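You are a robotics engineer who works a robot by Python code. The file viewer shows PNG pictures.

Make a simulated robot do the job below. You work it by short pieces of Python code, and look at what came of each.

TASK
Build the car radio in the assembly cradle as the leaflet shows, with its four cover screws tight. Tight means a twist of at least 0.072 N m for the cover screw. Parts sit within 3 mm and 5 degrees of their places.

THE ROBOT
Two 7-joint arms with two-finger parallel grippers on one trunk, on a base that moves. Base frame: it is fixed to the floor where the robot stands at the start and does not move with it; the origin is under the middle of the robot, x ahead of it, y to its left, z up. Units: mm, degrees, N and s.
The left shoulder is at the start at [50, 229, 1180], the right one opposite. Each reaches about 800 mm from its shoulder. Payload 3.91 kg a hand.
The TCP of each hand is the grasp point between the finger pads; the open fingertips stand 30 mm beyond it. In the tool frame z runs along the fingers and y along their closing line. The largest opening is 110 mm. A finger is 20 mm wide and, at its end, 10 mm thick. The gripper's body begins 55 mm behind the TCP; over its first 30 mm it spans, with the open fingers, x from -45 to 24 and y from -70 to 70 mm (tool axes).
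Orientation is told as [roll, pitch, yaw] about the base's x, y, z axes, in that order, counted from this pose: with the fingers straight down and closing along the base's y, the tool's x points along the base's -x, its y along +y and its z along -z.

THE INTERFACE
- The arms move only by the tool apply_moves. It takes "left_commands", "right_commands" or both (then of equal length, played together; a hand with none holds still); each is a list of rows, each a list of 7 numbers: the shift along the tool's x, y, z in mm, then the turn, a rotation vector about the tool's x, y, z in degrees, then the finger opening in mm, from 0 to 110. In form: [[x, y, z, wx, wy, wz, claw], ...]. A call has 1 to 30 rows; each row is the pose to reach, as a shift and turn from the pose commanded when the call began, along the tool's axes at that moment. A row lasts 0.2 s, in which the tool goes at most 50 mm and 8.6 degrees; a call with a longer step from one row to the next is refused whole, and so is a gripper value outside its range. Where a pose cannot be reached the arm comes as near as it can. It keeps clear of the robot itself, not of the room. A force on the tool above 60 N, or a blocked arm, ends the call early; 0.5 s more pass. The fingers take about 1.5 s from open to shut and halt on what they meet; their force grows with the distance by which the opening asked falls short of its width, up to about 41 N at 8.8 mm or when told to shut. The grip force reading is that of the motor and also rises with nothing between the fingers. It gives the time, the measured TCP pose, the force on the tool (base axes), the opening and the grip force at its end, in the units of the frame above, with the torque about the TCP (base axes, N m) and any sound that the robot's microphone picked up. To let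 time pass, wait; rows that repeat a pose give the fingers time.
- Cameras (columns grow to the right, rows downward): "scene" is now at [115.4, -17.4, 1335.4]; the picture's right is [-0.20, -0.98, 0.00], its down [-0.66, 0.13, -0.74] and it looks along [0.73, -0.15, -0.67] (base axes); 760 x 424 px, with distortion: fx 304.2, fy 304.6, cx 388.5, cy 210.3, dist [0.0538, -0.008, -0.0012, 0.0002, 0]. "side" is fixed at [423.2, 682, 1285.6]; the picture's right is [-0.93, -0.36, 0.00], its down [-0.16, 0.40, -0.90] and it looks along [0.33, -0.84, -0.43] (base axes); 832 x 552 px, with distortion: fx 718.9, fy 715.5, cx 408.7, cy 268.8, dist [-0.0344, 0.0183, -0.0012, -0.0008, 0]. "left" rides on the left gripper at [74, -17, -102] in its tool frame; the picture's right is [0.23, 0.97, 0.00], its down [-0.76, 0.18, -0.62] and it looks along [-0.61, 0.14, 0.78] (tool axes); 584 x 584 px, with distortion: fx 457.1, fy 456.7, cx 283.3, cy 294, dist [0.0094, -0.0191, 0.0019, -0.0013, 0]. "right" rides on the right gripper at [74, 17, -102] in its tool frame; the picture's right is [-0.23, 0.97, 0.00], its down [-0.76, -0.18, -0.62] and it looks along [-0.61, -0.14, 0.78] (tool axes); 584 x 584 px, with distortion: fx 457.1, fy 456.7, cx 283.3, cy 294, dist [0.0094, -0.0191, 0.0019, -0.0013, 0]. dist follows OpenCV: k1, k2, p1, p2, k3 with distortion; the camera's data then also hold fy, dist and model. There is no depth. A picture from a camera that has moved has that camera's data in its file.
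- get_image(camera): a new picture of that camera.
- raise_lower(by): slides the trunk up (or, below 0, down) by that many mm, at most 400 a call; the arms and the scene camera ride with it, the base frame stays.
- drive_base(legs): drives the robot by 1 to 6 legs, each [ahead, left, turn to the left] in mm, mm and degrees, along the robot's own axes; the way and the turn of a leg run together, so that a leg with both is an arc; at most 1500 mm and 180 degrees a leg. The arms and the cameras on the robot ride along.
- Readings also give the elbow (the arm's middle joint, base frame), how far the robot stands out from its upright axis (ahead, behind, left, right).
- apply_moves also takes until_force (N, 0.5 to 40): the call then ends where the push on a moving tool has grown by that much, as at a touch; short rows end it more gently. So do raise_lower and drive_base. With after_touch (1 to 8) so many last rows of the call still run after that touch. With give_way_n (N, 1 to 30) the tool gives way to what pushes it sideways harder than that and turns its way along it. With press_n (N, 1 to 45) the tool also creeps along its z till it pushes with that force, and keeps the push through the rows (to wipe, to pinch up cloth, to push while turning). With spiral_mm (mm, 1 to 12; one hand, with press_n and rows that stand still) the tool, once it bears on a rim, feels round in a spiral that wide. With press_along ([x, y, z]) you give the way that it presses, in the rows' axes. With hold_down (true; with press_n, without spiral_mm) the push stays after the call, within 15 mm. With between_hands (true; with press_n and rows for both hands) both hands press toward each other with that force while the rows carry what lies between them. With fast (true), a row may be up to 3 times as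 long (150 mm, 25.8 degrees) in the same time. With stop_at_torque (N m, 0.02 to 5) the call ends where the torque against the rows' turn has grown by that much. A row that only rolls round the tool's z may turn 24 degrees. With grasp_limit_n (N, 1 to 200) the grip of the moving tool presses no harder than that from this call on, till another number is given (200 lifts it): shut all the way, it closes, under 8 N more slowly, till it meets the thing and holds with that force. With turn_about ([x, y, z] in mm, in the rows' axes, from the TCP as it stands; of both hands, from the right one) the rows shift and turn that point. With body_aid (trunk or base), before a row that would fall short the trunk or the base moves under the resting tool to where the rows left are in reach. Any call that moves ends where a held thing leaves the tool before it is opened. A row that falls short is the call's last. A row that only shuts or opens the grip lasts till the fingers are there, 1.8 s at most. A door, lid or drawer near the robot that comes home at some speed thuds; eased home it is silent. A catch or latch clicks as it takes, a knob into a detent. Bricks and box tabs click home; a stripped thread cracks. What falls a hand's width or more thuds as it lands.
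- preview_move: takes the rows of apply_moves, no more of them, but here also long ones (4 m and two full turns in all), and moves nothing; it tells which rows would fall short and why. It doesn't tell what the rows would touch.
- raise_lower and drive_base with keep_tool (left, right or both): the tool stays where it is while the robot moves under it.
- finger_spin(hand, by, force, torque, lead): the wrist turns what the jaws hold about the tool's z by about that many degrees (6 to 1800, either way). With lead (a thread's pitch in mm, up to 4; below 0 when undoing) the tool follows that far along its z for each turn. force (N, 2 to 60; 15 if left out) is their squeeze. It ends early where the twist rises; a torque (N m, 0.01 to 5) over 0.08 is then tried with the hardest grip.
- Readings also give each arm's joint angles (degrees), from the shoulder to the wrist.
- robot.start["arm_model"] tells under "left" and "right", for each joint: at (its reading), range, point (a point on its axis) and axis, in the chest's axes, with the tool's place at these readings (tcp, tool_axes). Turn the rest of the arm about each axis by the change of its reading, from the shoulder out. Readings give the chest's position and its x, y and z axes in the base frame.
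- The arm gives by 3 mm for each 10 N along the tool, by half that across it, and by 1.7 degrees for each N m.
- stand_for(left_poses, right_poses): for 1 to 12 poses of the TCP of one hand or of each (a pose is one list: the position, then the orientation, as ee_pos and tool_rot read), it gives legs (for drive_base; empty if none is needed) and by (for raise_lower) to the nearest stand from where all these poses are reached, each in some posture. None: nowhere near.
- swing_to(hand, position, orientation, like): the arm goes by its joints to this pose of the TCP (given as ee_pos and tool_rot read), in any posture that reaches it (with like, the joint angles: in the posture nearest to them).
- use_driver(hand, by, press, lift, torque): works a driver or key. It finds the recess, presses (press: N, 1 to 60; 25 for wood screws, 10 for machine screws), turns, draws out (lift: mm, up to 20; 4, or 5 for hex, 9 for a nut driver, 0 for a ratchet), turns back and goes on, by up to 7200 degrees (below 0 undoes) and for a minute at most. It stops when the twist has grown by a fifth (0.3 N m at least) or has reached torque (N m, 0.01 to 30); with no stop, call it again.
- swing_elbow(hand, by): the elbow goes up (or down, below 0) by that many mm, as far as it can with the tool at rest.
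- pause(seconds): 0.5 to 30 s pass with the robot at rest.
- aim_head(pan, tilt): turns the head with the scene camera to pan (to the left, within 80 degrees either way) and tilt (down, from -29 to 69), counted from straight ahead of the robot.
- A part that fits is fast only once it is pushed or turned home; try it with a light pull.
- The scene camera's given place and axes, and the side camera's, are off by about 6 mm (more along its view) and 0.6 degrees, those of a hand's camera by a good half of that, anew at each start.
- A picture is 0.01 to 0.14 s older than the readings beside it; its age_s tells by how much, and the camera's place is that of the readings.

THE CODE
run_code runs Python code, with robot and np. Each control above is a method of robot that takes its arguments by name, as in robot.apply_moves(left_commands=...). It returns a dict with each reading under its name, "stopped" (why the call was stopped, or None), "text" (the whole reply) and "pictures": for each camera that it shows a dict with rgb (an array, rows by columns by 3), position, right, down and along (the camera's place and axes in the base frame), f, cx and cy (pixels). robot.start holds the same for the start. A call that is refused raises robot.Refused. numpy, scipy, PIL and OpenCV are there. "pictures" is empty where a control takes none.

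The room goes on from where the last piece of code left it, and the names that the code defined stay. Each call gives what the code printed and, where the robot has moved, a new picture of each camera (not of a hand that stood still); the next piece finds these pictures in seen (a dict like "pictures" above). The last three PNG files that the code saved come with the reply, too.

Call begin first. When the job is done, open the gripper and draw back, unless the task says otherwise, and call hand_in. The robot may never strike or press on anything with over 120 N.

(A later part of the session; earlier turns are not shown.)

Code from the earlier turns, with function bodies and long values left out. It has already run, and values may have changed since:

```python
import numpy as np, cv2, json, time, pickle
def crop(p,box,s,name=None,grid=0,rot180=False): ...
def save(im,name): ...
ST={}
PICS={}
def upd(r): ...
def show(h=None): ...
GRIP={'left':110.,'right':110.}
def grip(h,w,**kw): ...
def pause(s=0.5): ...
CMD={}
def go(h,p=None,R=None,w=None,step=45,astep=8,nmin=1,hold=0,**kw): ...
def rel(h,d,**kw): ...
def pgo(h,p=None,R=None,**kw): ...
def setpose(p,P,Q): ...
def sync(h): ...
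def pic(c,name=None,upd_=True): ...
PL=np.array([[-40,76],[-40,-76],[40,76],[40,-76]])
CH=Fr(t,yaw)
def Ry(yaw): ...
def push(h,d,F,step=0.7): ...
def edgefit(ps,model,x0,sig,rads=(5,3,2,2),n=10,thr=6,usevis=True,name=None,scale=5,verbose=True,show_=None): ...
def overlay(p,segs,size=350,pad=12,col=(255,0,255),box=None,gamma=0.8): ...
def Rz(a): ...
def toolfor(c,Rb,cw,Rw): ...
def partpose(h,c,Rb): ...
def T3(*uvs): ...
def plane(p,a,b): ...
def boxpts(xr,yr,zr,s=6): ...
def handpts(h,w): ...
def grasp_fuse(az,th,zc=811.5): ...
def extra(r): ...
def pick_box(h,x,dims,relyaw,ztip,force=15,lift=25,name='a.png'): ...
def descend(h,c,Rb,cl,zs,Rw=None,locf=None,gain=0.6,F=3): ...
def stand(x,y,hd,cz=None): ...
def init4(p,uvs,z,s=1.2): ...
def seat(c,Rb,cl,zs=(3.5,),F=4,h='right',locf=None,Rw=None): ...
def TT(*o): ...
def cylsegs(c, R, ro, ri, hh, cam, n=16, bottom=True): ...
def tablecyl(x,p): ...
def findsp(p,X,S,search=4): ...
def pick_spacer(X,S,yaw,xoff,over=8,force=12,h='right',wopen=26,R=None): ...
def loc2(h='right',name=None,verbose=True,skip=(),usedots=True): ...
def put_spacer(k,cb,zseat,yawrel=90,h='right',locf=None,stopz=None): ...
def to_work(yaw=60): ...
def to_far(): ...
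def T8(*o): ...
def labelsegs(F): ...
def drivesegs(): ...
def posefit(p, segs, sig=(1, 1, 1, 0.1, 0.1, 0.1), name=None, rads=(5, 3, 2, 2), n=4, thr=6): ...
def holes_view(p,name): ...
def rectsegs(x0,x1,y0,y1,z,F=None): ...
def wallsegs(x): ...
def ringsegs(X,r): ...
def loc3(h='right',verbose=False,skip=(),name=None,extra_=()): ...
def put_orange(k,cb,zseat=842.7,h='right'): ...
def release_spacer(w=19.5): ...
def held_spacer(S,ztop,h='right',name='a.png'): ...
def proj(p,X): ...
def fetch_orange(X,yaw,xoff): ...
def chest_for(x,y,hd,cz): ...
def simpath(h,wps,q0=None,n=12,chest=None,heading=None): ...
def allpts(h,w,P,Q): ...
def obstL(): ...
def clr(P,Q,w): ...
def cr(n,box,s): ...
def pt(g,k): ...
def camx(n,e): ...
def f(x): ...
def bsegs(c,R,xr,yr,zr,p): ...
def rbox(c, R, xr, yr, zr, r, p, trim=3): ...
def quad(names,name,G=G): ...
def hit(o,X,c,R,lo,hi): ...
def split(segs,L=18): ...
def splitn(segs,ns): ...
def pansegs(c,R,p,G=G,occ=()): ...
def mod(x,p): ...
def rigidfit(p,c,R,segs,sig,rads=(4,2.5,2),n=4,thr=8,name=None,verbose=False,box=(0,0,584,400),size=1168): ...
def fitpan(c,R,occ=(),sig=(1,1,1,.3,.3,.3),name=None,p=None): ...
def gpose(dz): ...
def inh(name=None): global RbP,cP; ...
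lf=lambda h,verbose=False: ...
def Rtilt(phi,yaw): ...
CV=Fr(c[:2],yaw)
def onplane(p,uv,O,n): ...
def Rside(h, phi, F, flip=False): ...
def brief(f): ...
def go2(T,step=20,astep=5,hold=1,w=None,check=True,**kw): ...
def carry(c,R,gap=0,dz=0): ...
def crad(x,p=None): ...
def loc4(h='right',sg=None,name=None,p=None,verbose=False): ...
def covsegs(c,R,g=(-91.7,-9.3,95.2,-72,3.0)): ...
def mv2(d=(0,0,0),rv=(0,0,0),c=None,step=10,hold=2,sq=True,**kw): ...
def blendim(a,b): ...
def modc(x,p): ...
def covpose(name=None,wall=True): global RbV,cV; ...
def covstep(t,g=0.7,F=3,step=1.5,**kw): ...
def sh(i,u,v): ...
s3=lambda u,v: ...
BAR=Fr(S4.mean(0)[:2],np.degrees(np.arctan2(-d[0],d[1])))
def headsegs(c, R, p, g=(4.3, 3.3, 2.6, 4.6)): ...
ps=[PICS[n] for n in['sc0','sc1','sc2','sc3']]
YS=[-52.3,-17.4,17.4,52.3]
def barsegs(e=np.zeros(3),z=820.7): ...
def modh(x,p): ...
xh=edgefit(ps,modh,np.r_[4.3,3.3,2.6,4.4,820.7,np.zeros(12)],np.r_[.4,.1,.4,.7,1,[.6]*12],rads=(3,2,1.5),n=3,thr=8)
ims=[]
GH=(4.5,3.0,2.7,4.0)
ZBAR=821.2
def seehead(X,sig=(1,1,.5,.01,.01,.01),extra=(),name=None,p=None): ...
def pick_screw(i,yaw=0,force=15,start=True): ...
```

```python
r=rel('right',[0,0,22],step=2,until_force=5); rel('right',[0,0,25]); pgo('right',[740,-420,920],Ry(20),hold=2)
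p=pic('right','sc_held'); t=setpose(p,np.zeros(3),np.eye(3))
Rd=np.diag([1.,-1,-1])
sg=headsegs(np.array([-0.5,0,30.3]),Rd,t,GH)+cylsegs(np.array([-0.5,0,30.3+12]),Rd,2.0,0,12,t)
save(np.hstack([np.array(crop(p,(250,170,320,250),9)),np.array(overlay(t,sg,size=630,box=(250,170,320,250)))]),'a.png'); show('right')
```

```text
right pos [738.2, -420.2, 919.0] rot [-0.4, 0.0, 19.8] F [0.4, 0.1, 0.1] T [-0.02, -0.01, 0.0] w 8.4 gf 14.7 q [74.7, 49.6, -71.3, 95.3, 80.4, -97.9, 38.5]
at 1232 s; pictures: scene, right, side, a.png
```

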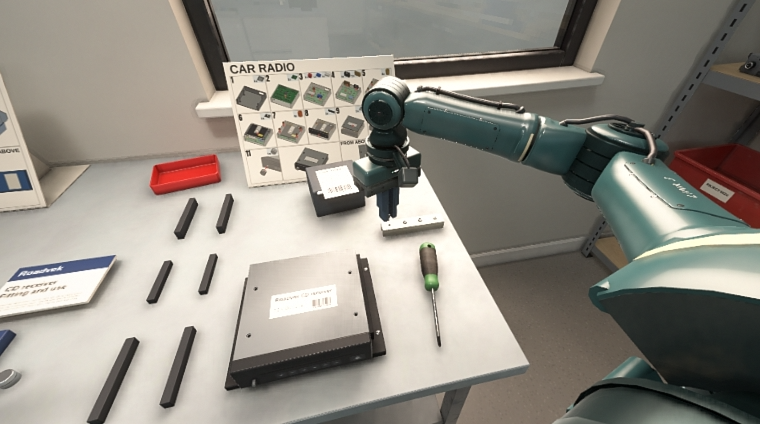

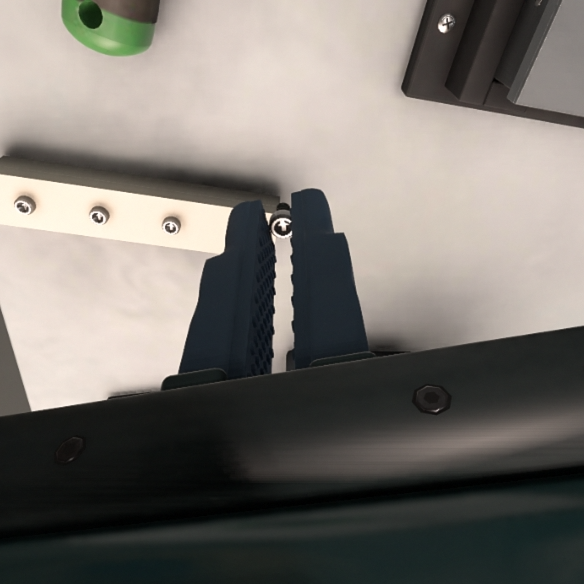

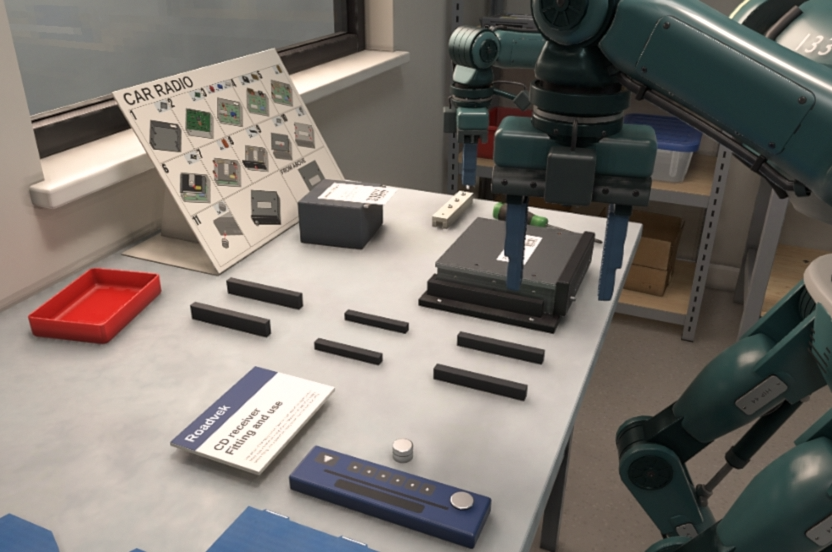

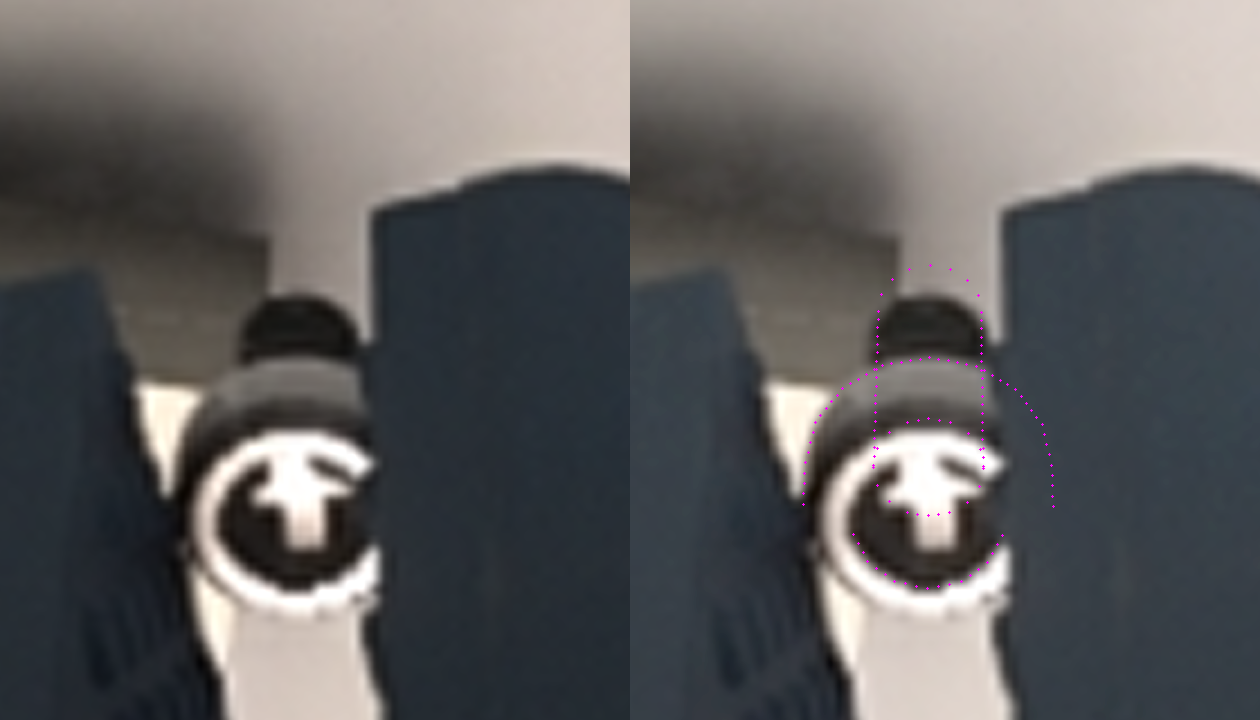

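```python
def covtop(F,e,g,skip=()):
    w=lambda x,y,z:F.w([x+e[0],y+e[1],z+e[2]]); z=g['z']; s=[]
    C=[w(g['l0'],-g['ly'],z+.05),w(g['l0'],g['ly'],z+.05),w(g['l1'],g['ly'],z+.05),w(g['l1'],-g['ly'],z+.05)]
    s+=splitn([(C[i],C[(i+1)%4],True) for i in range(4)],[5,3,5,3])
    an=np.linspace(0,2*np.pi,9)
    for k in range(4):
        if k not in skip: s+=[(w(PL[k][0]+g['r']*np.cos(a),PL[k][1]+g['r']*np.sin(a),z),w(PL[k][0]+g['r']*np.cos(b),PL[k][1]+g['r']*np.sin(b),z),True) for a,b in zip(an[:-1],an[1:])]
    C=[w(-70,-g['y'],z),w(g['xr'],-g['y'],z),w(g['xr'],g['y'],z),w(-70,g['y'],z)]
    s+=splitn([(C[i],C[i+1],True) for i in range(3)],[6,6,6])
    return s
ps=[PICS[n] for n in['cv0','cv1','cv2','cv3','top0','top1']]
for i,p in enumerate(ps): p['idx']=i
kk=['l0','l1','ly','r','y','xr']
def modt(x,p):
    i=p['idx']; return covtop(CV if i<4 else CH,x[6+3*i:9+3*i],dict(zip(kk,x[:6]),z=824.2 if i<4 else 861.2))
xt=edgefit(ps,modt,np.r_[-20,20.3,50.2,3.2,91.3,94.9,np.zeros(18)],np.r_[[.5]*6,[.8]*18],rads=(4,2.5),n=3,thr=10)
GT=dict(zip(kk,xt[:6]),z=861.2); ECOV=np.array([-0.47,0.05,0]); DONE=[]
def loc5(h='right',verbose=False,k=None,name=None):
    return loc4(h,covtop(CH,ECOV,GT,skip=[k]+DONE),name=name,verbose=verbose)
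cs=np.array([-0.5,0,30.3]); Rb=Ry(90).T
k=3; cl=np.array([*PL[k],861.2],float)
P,Q=toolfor(cs,Rb,CH.w(cl+[0,0,45]),CH.R); pgo('right',P,Q,step=30,hold=1)
lf=lambda h,verbose=False: loc5(h,k=k)
loc5(k=k,verbose=True)
q,r=descend('right',cs,Rb,cl,[28,19,14,12],locf=lf)
save(overlay(q,covtop(CH,ECOV,GT),size=1168,box=(0,0,584,400)),'a.png'); save(crop(q,(250,170,320,250),9),'b.png'); show('right')
```

```text
fit [-20.18  20.13  50.14   3.3   91.19  94.65   0.17   0.14   0.53  -0.58  -0.6   -0.13  -0.47  -0.04   0.26   0.36   0.22   0.13  -0.44  -0.21  -0.5
  -0.32  -0.09   0.75] n 779 med px 0.21
fit [ 0.88 -1.15 -0.87  0.02  0.01 -0.08] n 94 med px 0.24
  z 28 part [ 0.07 -0.15 27.47] [-0.02  0.16  0.13] [0.0, -0.7, -0.4]
  z 19 part [ 0.35  0.27 19.4 ] [-0.03  0.17  0.18] [0.6, -0.3, -0.2]
  z 14 part [-0.06  0.47 13.34] [-0.03  0.19  0.18] [-0.2, -0.4, -0.4]
  z 12 part [ 0.05  0.59 13.61] [-0.05  0.19  0.18] [-0.3, -0.5, -0.2]
right pos [645.9, -329.4, 905.0] rot [0.2, 0.0, 88.0] F [-0.3, -0.5, -0.2] T [0.0, 0.0, 0.01] w 8.4 gf 15.4 q [74.2, 41.2, -76.4, 109.8, 80.1, -96.7, -6.5]
at 1239 s; pictures: scene, right, side, a.png, b.png
```

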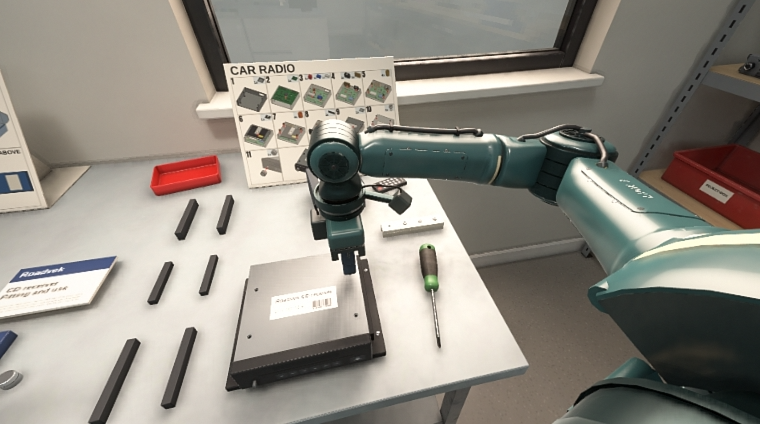

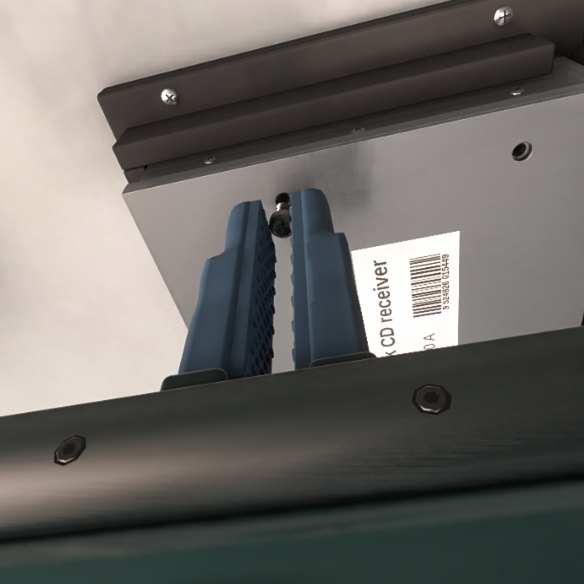

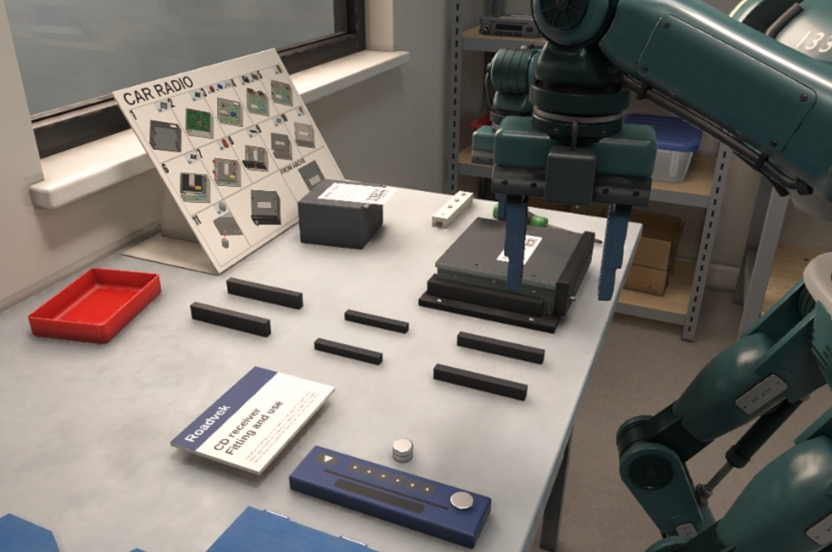

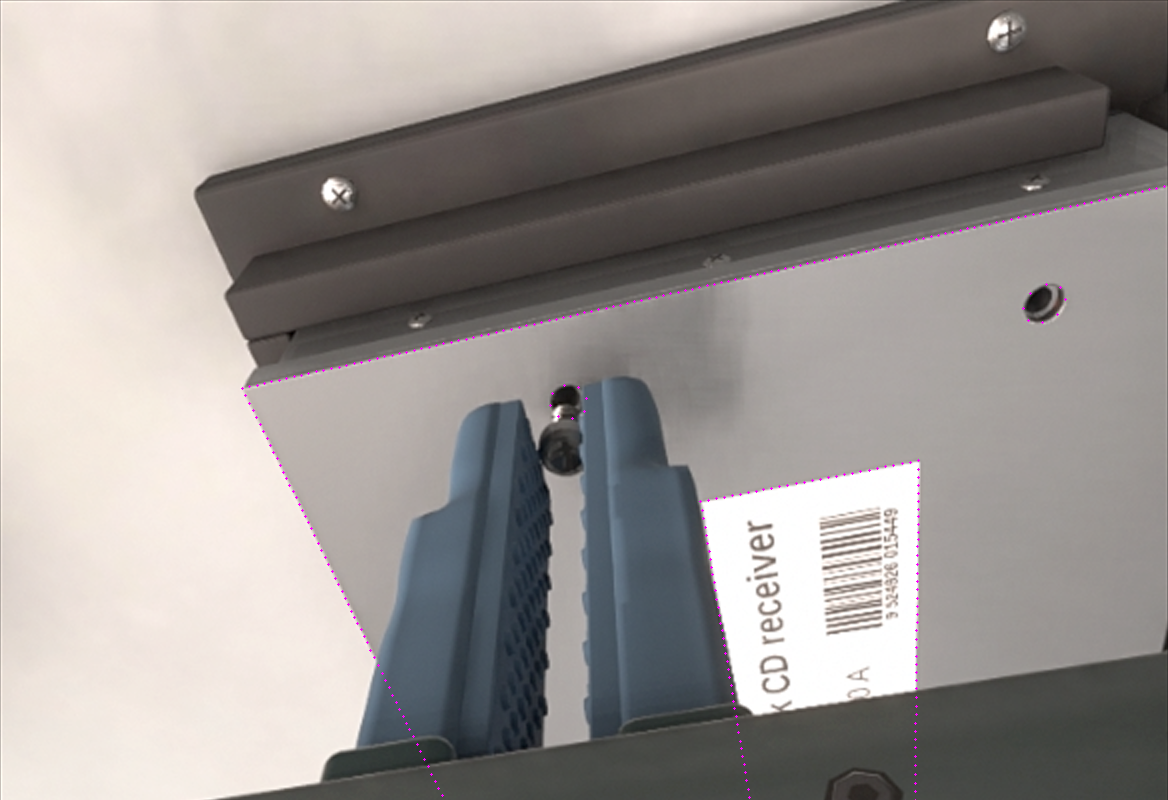

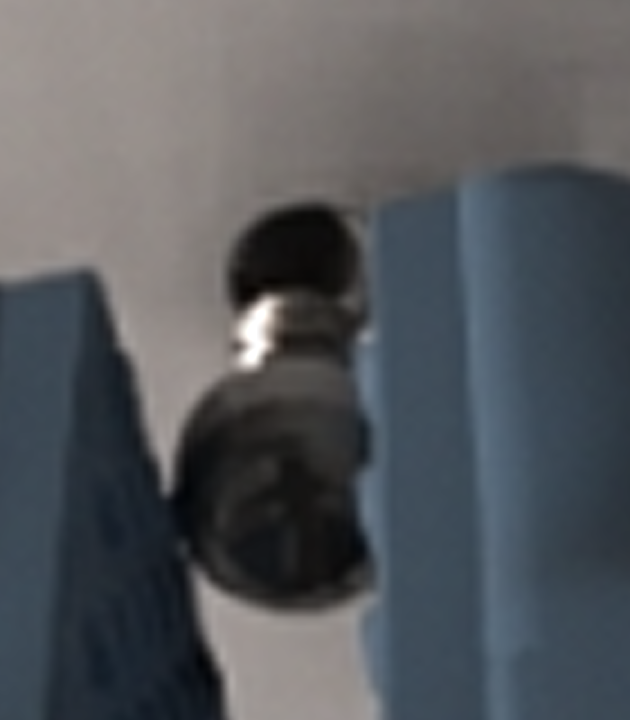

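```python
q,r=descend('right',cs,Rb,cl,[11,9],locf=lf,F=2.5)
if not r['stopped']: q,r=descend('right',cs,Rb,cl,[6.5],locf=lf,F=2.5,gain=0.5)
if not r['stopped']: r=push('right',[0,0,-5.5],2.5,step=0.6)
q=lf('right'); print(partpose('right',cs,Rb)[0]-cl); save(crop(q,(250,170,320,250),9),'b.png'); show('right')
```

```text
z 11 part [-0.1  -0.45  9.94] [-0.09  0.17  0.18] [0.5, 0.3, -0.2]
  z 9 part [-0.19 -0.57  9.67] [-0.13  0.17  0.18] [-1.4, -0.1, -1.2]
  >> stopped in row 3 (right hand): force stop
  z 6.5 part [-0.04 -0.64  7.27] [-0.01  0.21  0.17] [0.1, 0.0, 0.6]
[-0.05 -0.63  7.28]
right pos [646.5, -330.5, 898.7] rot [0.2, 0.0, 88.0] F [0.1, 0.0, 0.6] T [-0.02, -0.01, 0.05] w 8.4 gf 14.9 q [73.5, 41.5, -76.7, 109.8, 79.4, -96.1, -6.7]
at 1242 s; pictures: scene, right, side, b.png
```

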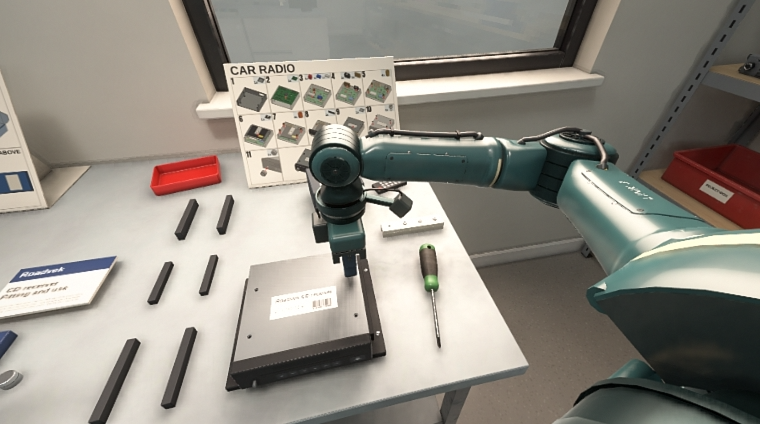

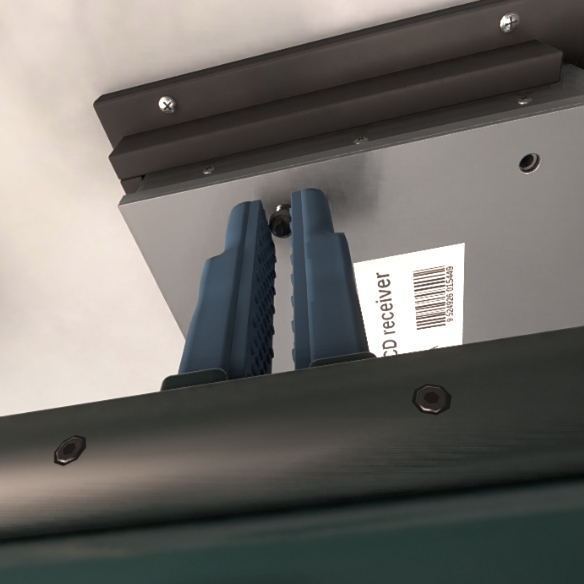

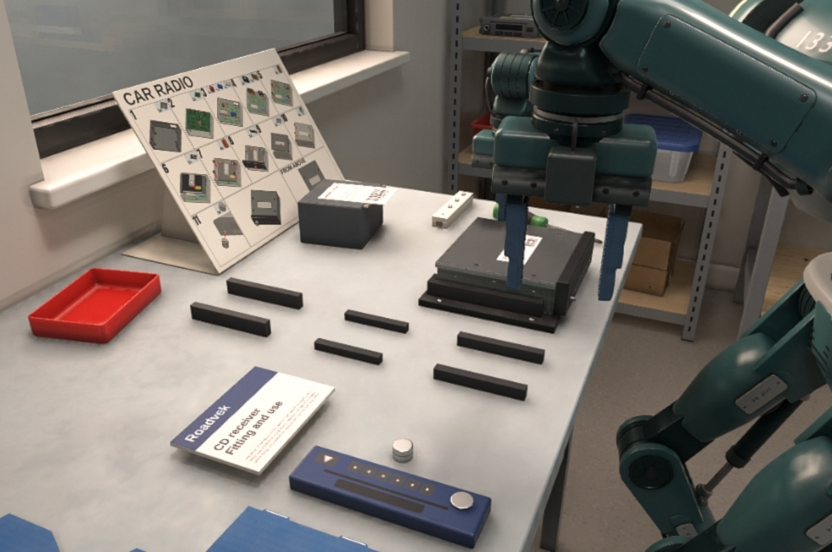

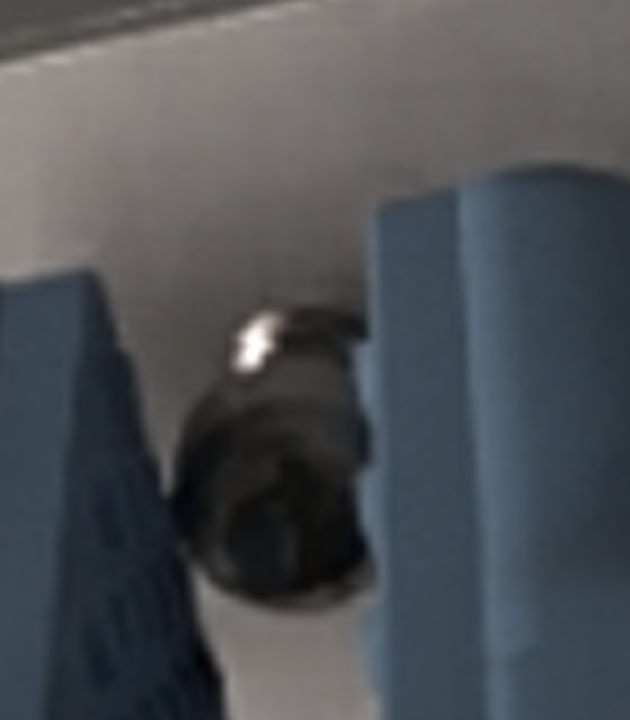

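```python
for it in range(3):
    q,r=descend('right',cs,Rb,cl,[8.4],locf=lf,F=2.0,gain=0.8)
    e=partpose('right',cs,Rb)[0]-cl
    if r['stopped'] or np.hypot(*e[:2])<0.3: break
r=push('right',[0,0,-5.5],2.5,step=0.6)
q=lf('right'); print(partpose('right',cs,Rb)[0]-cl); save(crop(q,(250,170,320,250),9),'b.png'); show('right')
```

```text
z 8.4 part [ 0.   -0.59  8.17] [-0.07  0.21  0.18] [0.4, -0.1, 0.6]
  z 8.4 part [0.14 0.35 8.33] [-0.06  0.2   0.19] [0.4, 0.1, 0.5]
  z 8.4 part [0.18 0.39 8.38] [-0.08  0.2   0.21] [-0.6, -1.2, -0.4]
  >> stopped in row 6 (right hand): force stop
   push -> [646.1, -329.6, 899.5] [0.0, -0.5, -0.1] [0.0, -0.01, -0.02] w 8.4
[-0.11 -0.64  7.31]
right pos [646.1, -329.6, 899.5] rot [0.2, 0.0, 88.0] F [0.0, -0.5, -0.1] T [0.0, -0.01, -0.02] w 8.4 gf 14.7 q [73.5, 41.5, -76.6, 109.8, 79.4, -96.1, -6.7]
at 1245 s; pictures: scene, side, b.png
```

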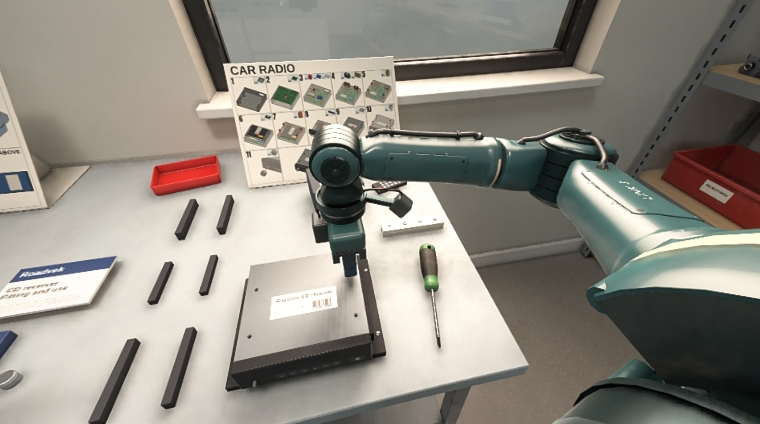

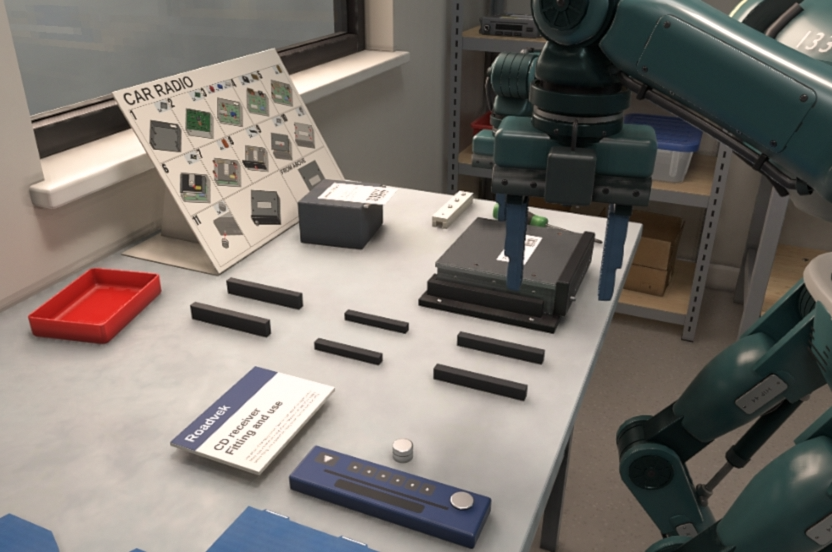

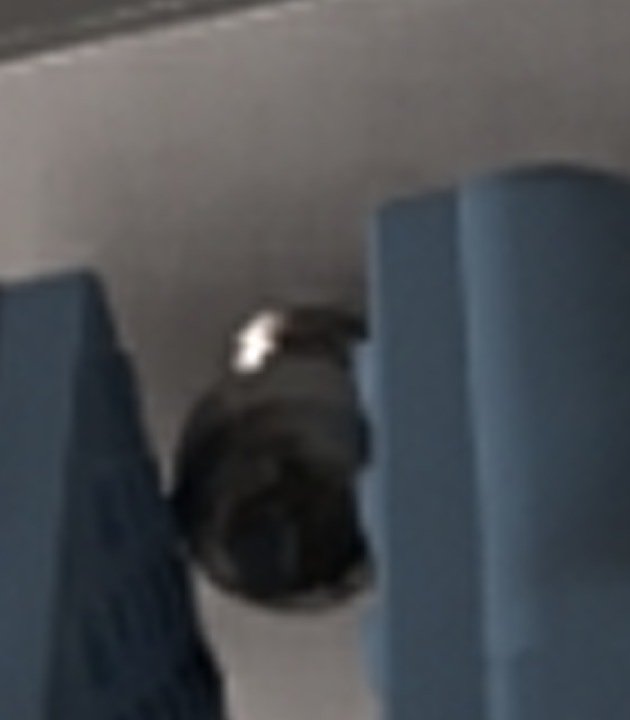

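```python
def turn(h,deg,step=15,hold=1,**kw):
    n=int(np.ceil(abs(deg)/step)); rows=[[0,0,0,0,0,float(deg*i/n),GRIP[h]] for i in list(range(1,n+1))+[n]*hold]
    r=robot.apply_moves(**{h+'_commands':rows},**kw); upd(r); extra(r); CMD.pop(h,None); show(h); return r
r=turn('right',-110,press_n=1.5,turn_about=[-0.6,0,30])
r=turn('right',110,press_n=3,turn_about=[-0.6,0,30],stop_at_torque=0.12)
q=lf('right'); print(partpose('right',cs,Rb)[0]-cl); a=np.array(crop(q,(250,170,320,250),9))
r=turn('right',160,press_n=3,turn_about=[-0.6,0,30],stop_at_torque=0.12)
q=lf('right'); print(partpose('right',cs,Rb)[0]-cl); save(np.hstack([a,np.array(crop(q,(250,170,320,250),9))]),'b.png')
```

```text
right pos [646.4, -330.1, 894.4] rot [-0.2, -0.1, -162.1] F [0.0, 0.1, 0.8] T [0.02, 0.0, 0.0] w 8.4 gf 14.3 q [75.7, 41.7, -80.2, 109.5, 80.3, -93.4, -116.4]
right pos [647.2, -329.1, 894.7] rot [0.1, -0.2, 87.5] F [0.2, -0.8, 2.2] T [-0.02, 0.02, -0.02] w 8.4 gf 14.9 q [69.1, 40.6, -72.2, 109.7, 76.5, -98.6, -6.9]
[-0.18  0.13  2.44]
right pos [646.5, -329.2, 893.2] rot [0.1, 0.3, -72.2] F [0.8, -0.9, 2.9] T [-0.01, 0.02, 0.02] w 8.4 gf 15.3 q [56.2, 35.5, -55.9, 109.7, 67.6, -109.6, 149.2]
[-0.07  0.28  2.16]
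at 1252 s; pictures: scene, right, side, b.png
```

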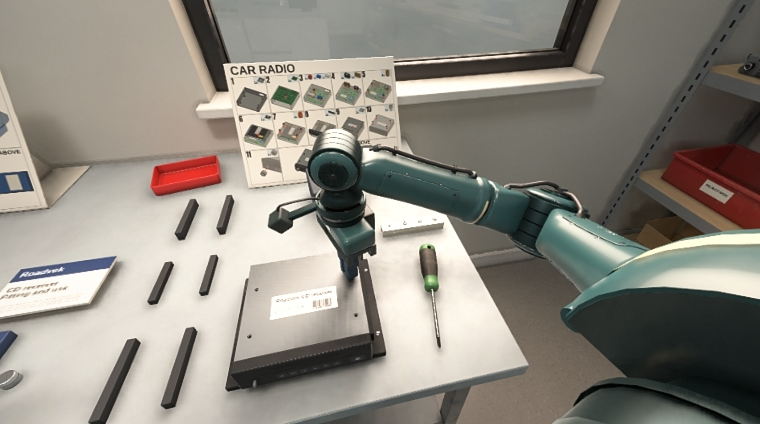

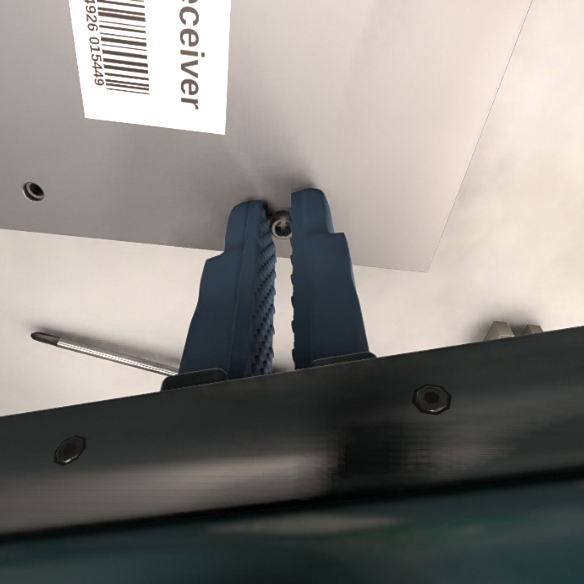

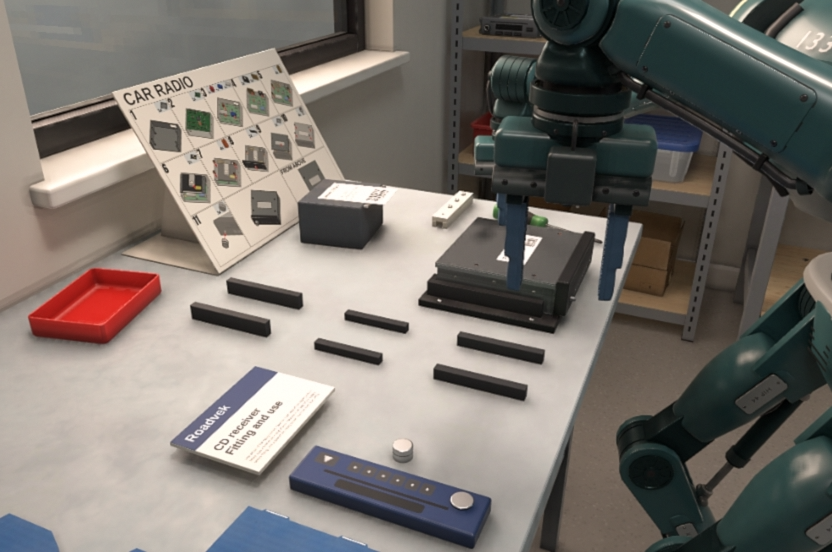

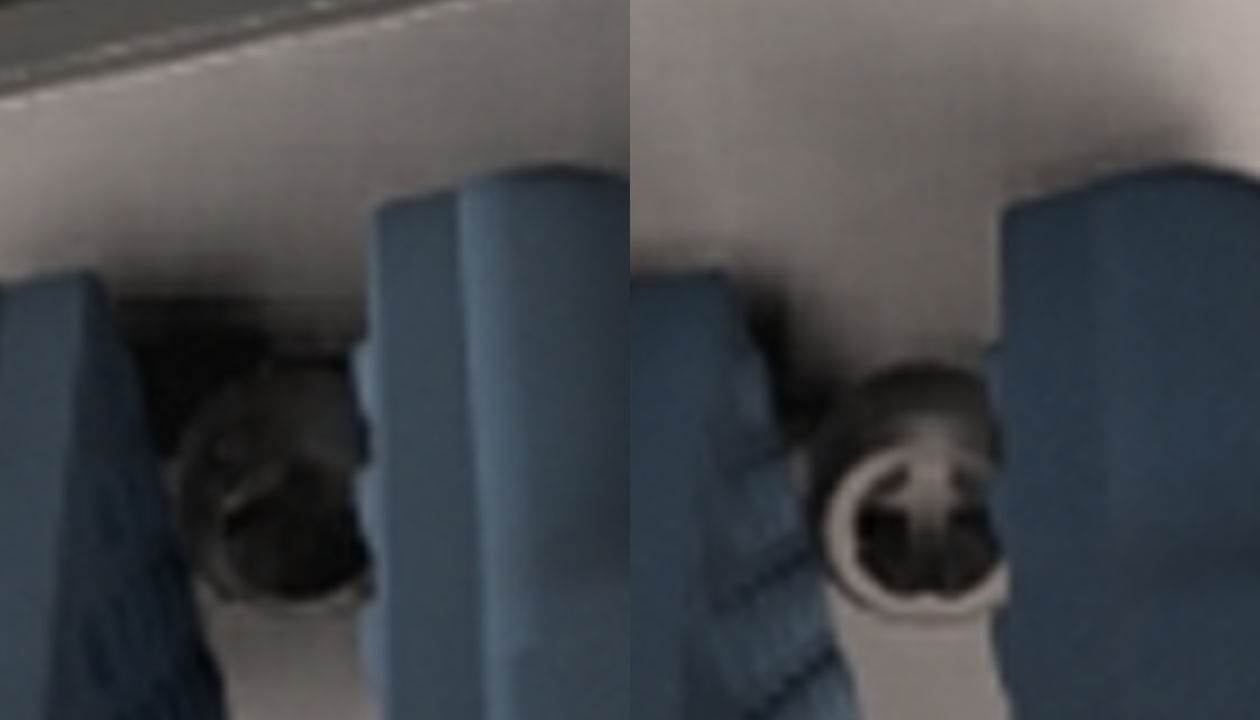

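```python
grip('right',17); r=turn('right',-160,step=22); sync('right')
q=lf('right'); print(CH.l(CMD['right'][0])-cl)
X,t=seehead(CH.w(cl+[0,0,2.2]),sig=(.1,.1,1,.01,.01,.01),p=q,name='a.png'); print('head',CH.l(X)-cl)
c0s=np.array([0,0,30.0])
q,r=descend('right',c0s,Rb,cl,[3.2,3.1],locf=lf,F=2.5,gain=0.8)
r=robot.finger_spin(hand='right',by=720,force=15,lead=0.7); upd(r); extra(r); CMD.pop('right',None); print(r['text'][-600:]); show('right')
q=lf('right'); print(CH.l(CMD['right'][0])-cl); X,t=seehead(CH.w(cl+[0,0,0.8]),sig=(.1,.1,1,.01,.01,.01),p=q,name='b.png'); print('head',CH.l(X)-cl)
```

```text
right pos [647.6, -328.3, 892.4] rot [0.3, 0.1, 88.1] F [-1.1, 0.6, 0.6] T [0.0, -0.01, -0.04] w 17.3 gf 0.0 q [70.4, 40.6, -74.1, 109.3, 77.1, -97.6, -7.3]
[ 0.37  0.54 31.44]
head [-1.21 -0.03  2.64]
  z 3.2 part [-0.34  0.29  2.36] [0.06 0.14 0.16] [-0.3, -0.1, -0.1]
  z 3.1 part [-0.28  0.31  3.63] [0.13 0.12 0.2 ] [0.1, 0.7, 1.0]
  >> fingers rolled: 720.0 | strokes: 6
.5, 0.2, 86.6]
right_ft_force: [-0.7, 0.9, 0.0]
right_mean force: [-0.21, -0.05, 0.13]
right_wrist_torque: [0.03, -0.01, -0.01]
right_width: 14.8
right_gripper_force: 0.0
right_joint angles: [61.7, 38.0, -62.7, 109.4, 72.1, -105.3, -8.0]
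right_elbow: [573.8, -611.0, 1013.6]
trunk travel left (down, up): [-345.0, 158.0]
robot x, y, heading: [199.9, -288.1, 14.9]
stands out: [485.0, 295.0, 583.0, 475.0]
chest position: [196.9, -291.7, 1125.6]
chest axes: [[0.9661, 0.2581, 0.0], [-0.2581, 0.9661, 0.0], [0.0, 0.0, 1.0]]
head pan, tilt: [-30.0, 40.1]
stops so far: 1
fingers rolled: 720.0
strokes: 6
right pos [645.8, -330.5, 893.8] rot [0.5, 0.2, 86.6] F [-0.7, 0.9, 0.0] T [0.03, -0.01, -0.01] w 14.8 gf 0.0 q [61.7, 38.0, -62.7, 109.4, 72.1, -105.3, -8.0]
[ 0.03 -0.35 32.32]
head [-0.09  0.02  1.15]
at 1300 s; pictures: scene, right, side, a.png, b.png
```

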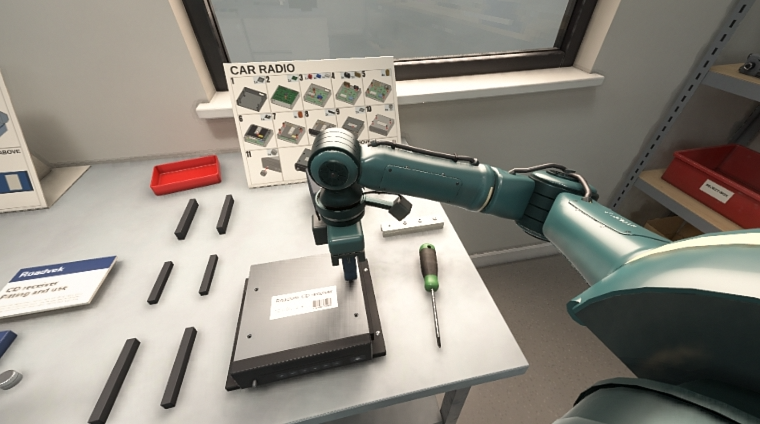

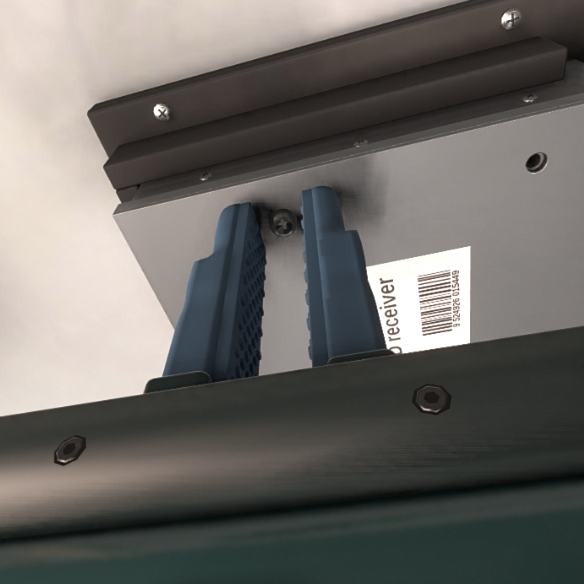

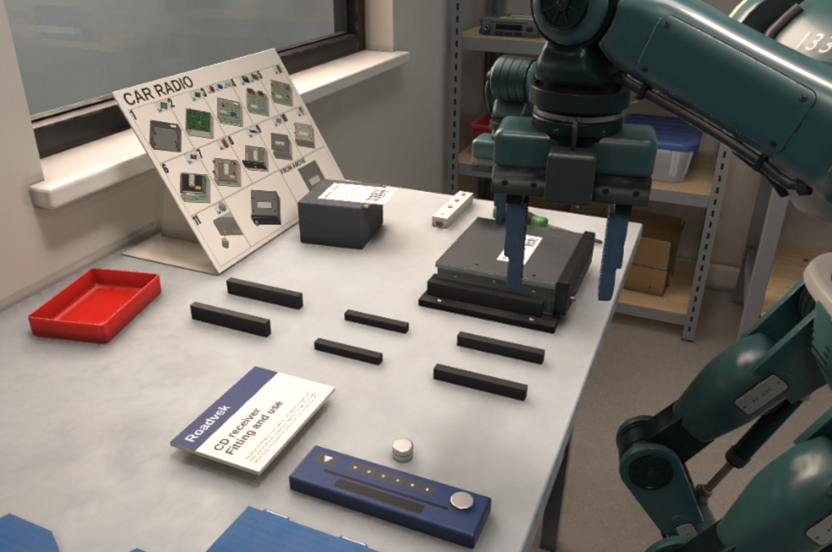

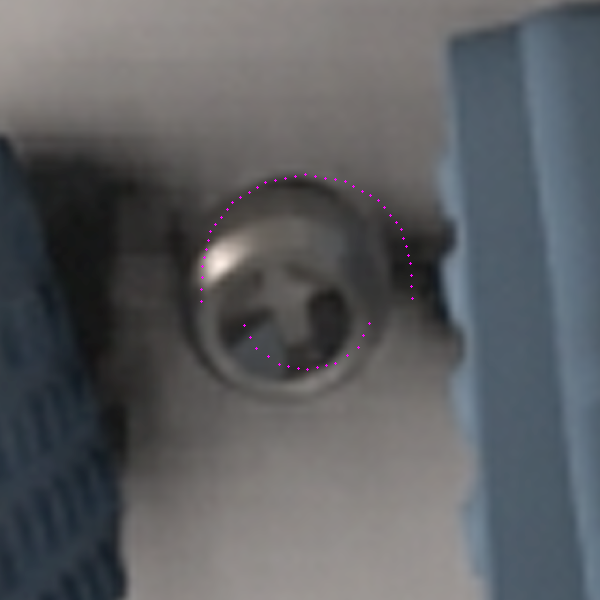

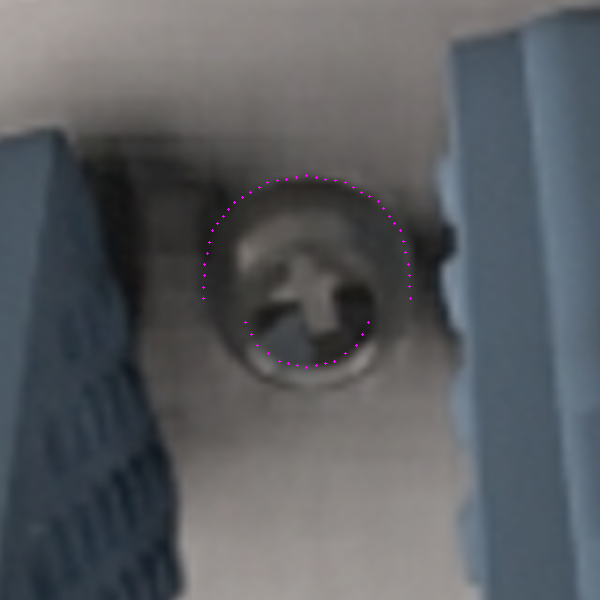

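```python
def spin(by,force=15,lead=0.7,**kw):
    r=robot.finger_spin(hand='right',by=by,force=force,lead=lead,**kw); upd(r); extra(r); CMD.pop('right',None); GRIP['right']=float(round(ST['right_width'],1)); show('right'); print(r['stopped']); return r
r=spin(900,torque=0.06); print(r['text'].split('stops so far')[1])
q=lf('right'); print(CH.l(CMD['right'][0])-cl); X,t=seehead(CH.w(cl+[0,0,0.2]),sig=(.1,.1,1,.01,.01,.01),p=q,name='b.png'); print('head',CH.l(X)-cl)
```

```text
>> fingers rolled: 575.0 | strokes: 6 | stopped: the twist at the wrist rose to the torque asked for
right pos [646.0, -330.5, 891.8] rot [0.7, 0.7, 97.5] F [1.1, -0.3, 0.2] T [-0.03, -0.02, 0.01] w 15.3 gf 0.1 q [61.9, 37.6, -63.2, 108.9, 71.9, -105.7, -18.7]
the twist at the wrist rose to the torque asked for
: 1
fingers rolled: 575.0
strokes: 6
stopped: the twist at the wrist rose to the torque asked for
[ 0.33 -0.44 30.87]
head [-0.08  0.01  0.42]
at 1342 s; pictures: scene, right, side, b.png
```

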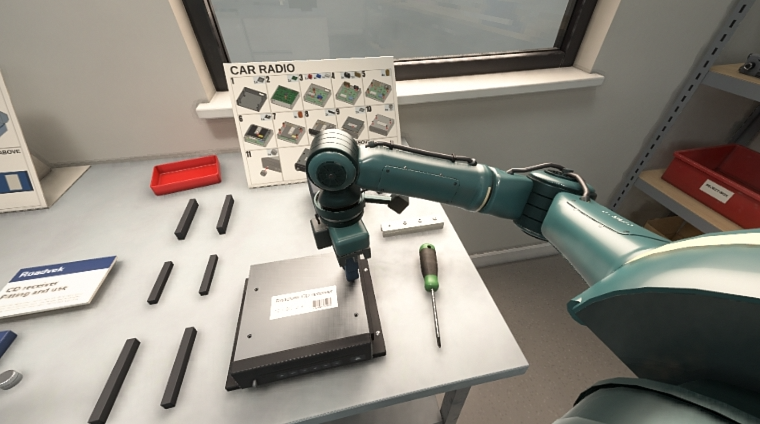

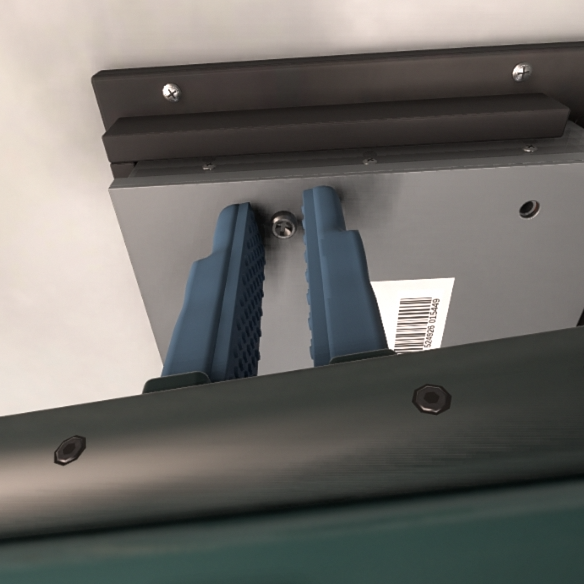

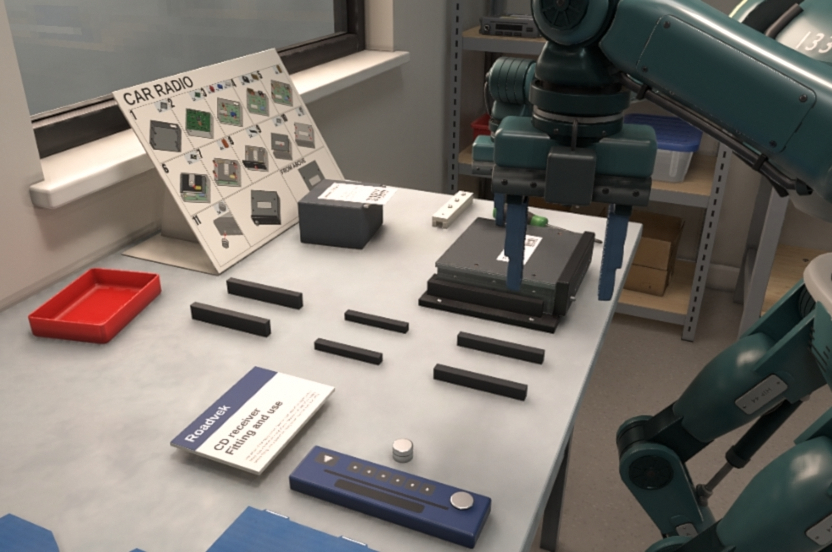

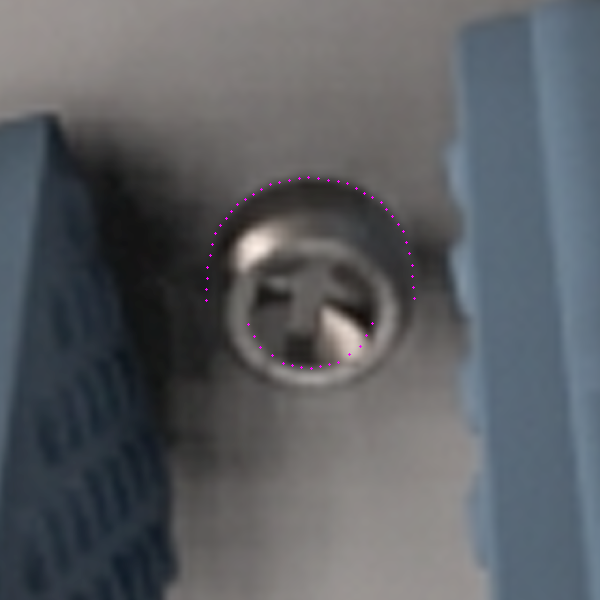

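```python
DONE.append(3)
def fetch_screw(i):
    t=pick_screw(i); rel('right',[0,0,22],step=2,until_force=5); rel('right',[0,0,50],hold=1)
    p=pic('right'); tt=setpose(p,np.zeros(3),np.eye(3)); c=np.array([t[0],0,30.3])
    sg=headsegs(c,Rd,tt,GH)+cylsegs(c+[0,0,9.4],Rd,2.2,0,9.4,tt)
    save(overlay(tt,sg,size=630,box=(250,170,320,250)),'a.png'); return c
def start_screw(k,cs):
    cl=np.array([*PL[k],861.2],float); lf=lambda h,verbose=False: loc5(h,k=k); ab=[float(cs[0]),0,30]
    P,Q=toolfor(cs,Rb,CH.w(cl+[0,0,45]),CH.R); pgo('right',P,Q,step=30,hold=1); loc5(k=k,verbose=True)
    q,r=descend('right',cs,Rb,cl,[26,17,13,11,9],locf=lf,F=2.5)
    if r['stopped']: print('early touch'); save(crop(q,(250,170,320,250),9),'b.png'); return False
    q,r=descend('right',cs,Rb,cl,[6.5],locf=lf,F=2.5,gain=0.5)
    if not r['stopped']: r=push('right',[0,0,-5.5],2.5,step=0.6)
    q=lf('right'); print('first stop',partpose('right',cs,Rb)[0]-cl)
    turn('right',-110,press_n=1.5,turn_about=ab); turn('right',110,press_n=2.5,turn_about=ab,stop_at_torque=0.12)
    q=lf('right'); e=partpose('right',cs,Rb)[0]-cl; print('after backing',e); save(crop(q,(250,170,320,250),9),'b.png')
    return e[2]<3.5
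def run_screw(k,cs):
    cl=np.array([*PL[k],861.2],float); lf=lambda h,verbose=False: loc5(h,k=k); ab=[float(cs[0]),0,30]
    turn('right',150,press_n=3,turn_about=ab,stop_at_torque=0.12); q=lf('right'); print('turned',partpose('right',cs,Rb)[0]-cl)
    grip('right',17); yw=ST['right_tool_rot'][2]; turn('right',(yw-88),step=22); sync('right'); q=lf('right')
    for it in range(3):
        q,r=descend('right',c0s,Rb,cl,[3.2],locf=lf,F=2.5,gain=0.8); e=partpose('right',c0s,Rb)[0]-cl
        if np.hypot(*e[:2])<0.55 and 2.7<e[2]<3.7: break
    r=spin(1600,torque=0.06)
    q=lf('right'); print('tips',CH.l(CMD['right'][0])-cl-[0,0,30]); X,t=seehead(CH.w(cl+[0,0,0.2]),sig=(.1,.1,1,.01,.01,.01),p=q,name='c.png'); print('head',CH.l(X)-cl)
    return r
rel('right',[0,0,12],step=3,until_force=4); rel('right',[0,0,45])
cs=fetch_screw(2); print(cs); ok=start_screw(0,cs); print(ok)
```

```text
in tool [ 0.68  0.18 40.15]
in tool [-0.45  0.44 33.11]
  >> stopped in row 10 (right hand): force stop
in tool [-0.74 -0.87 29.99] [785.3, -471.7, 850.0] [0.0, -0.9, 0.4]
in tool [-0.26  0.32 30.4 ] [785.9, -471.3, 850.6] [-0.7, 0.4, 0.4]
w 8.1 gf 13.5 [-0.3, 0.4, -0.1]
[-0.26  0.   30.3 ]
fit [ 0.53  0.04  0.52  0.04  0.03 -0.08] n 78 med px 0.23
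  z 26 part [-0.48  0.02 26.23] [-0.   -0.04  0.26] [1.0, 0.6, 0.0]
  z 17 part [-0.54 -0.14 17.62] [ 0.06 -0.06  0.24] [0.3, 0.1, -0.9]
  z 13 part [ 0.14 -0.16 12.87] [ 0.05 -0.06  0.27] [0.8, -0.5, 0.3]
  z 11 part [ 0.04 -0.18 10.85] [ 0.04 -0.06  0.26] [-0.7, -0.2, -0.6]
  z 9 part [ 0.11 -0.18  9.51] [ 0.08 -0.08  0.26] [-0.5, 0.2, 0.5]
  z 6.5 part [0.12 0.6  6.98] [ 0.03 -0.05  0.22] [-1.4, -0.5, 0.7]
  >> stopped in row 9 (right hand): force stop
   push -> [573.2, -175.3, 894.2] [0.6, 0.3, 0.7] [0.01, 0.01, 0.0] w 8.1
first stop [-0.31  0.3   2.85]
right pos [573.4, -175.3, 893.4] rot [-0.1, 0.3, -161.9] F [-0.5, 1.0, 2.7] T [0.01, 0.0, -0.04] w 8.1 gf 13.3 q [79.4, 13.4, -86.2, 99.8, 79.8, -92.9, -97.4]
right pos [572.5, -175.8, 892.9] rot [-0.1, 0.1, 87.6] F [-1.4, -2.3, 0.0] T [-0.03, 0.04, -0.03] w 8.0 gf 13.2 q [71.8, 12.3, -78.0, 99.8, 73.5, -100.7, 11.4]
after backing [-0.28 -0.75  1.28]
True
at 1375 s; pictures: scene, right, side, a.png, b.png
```

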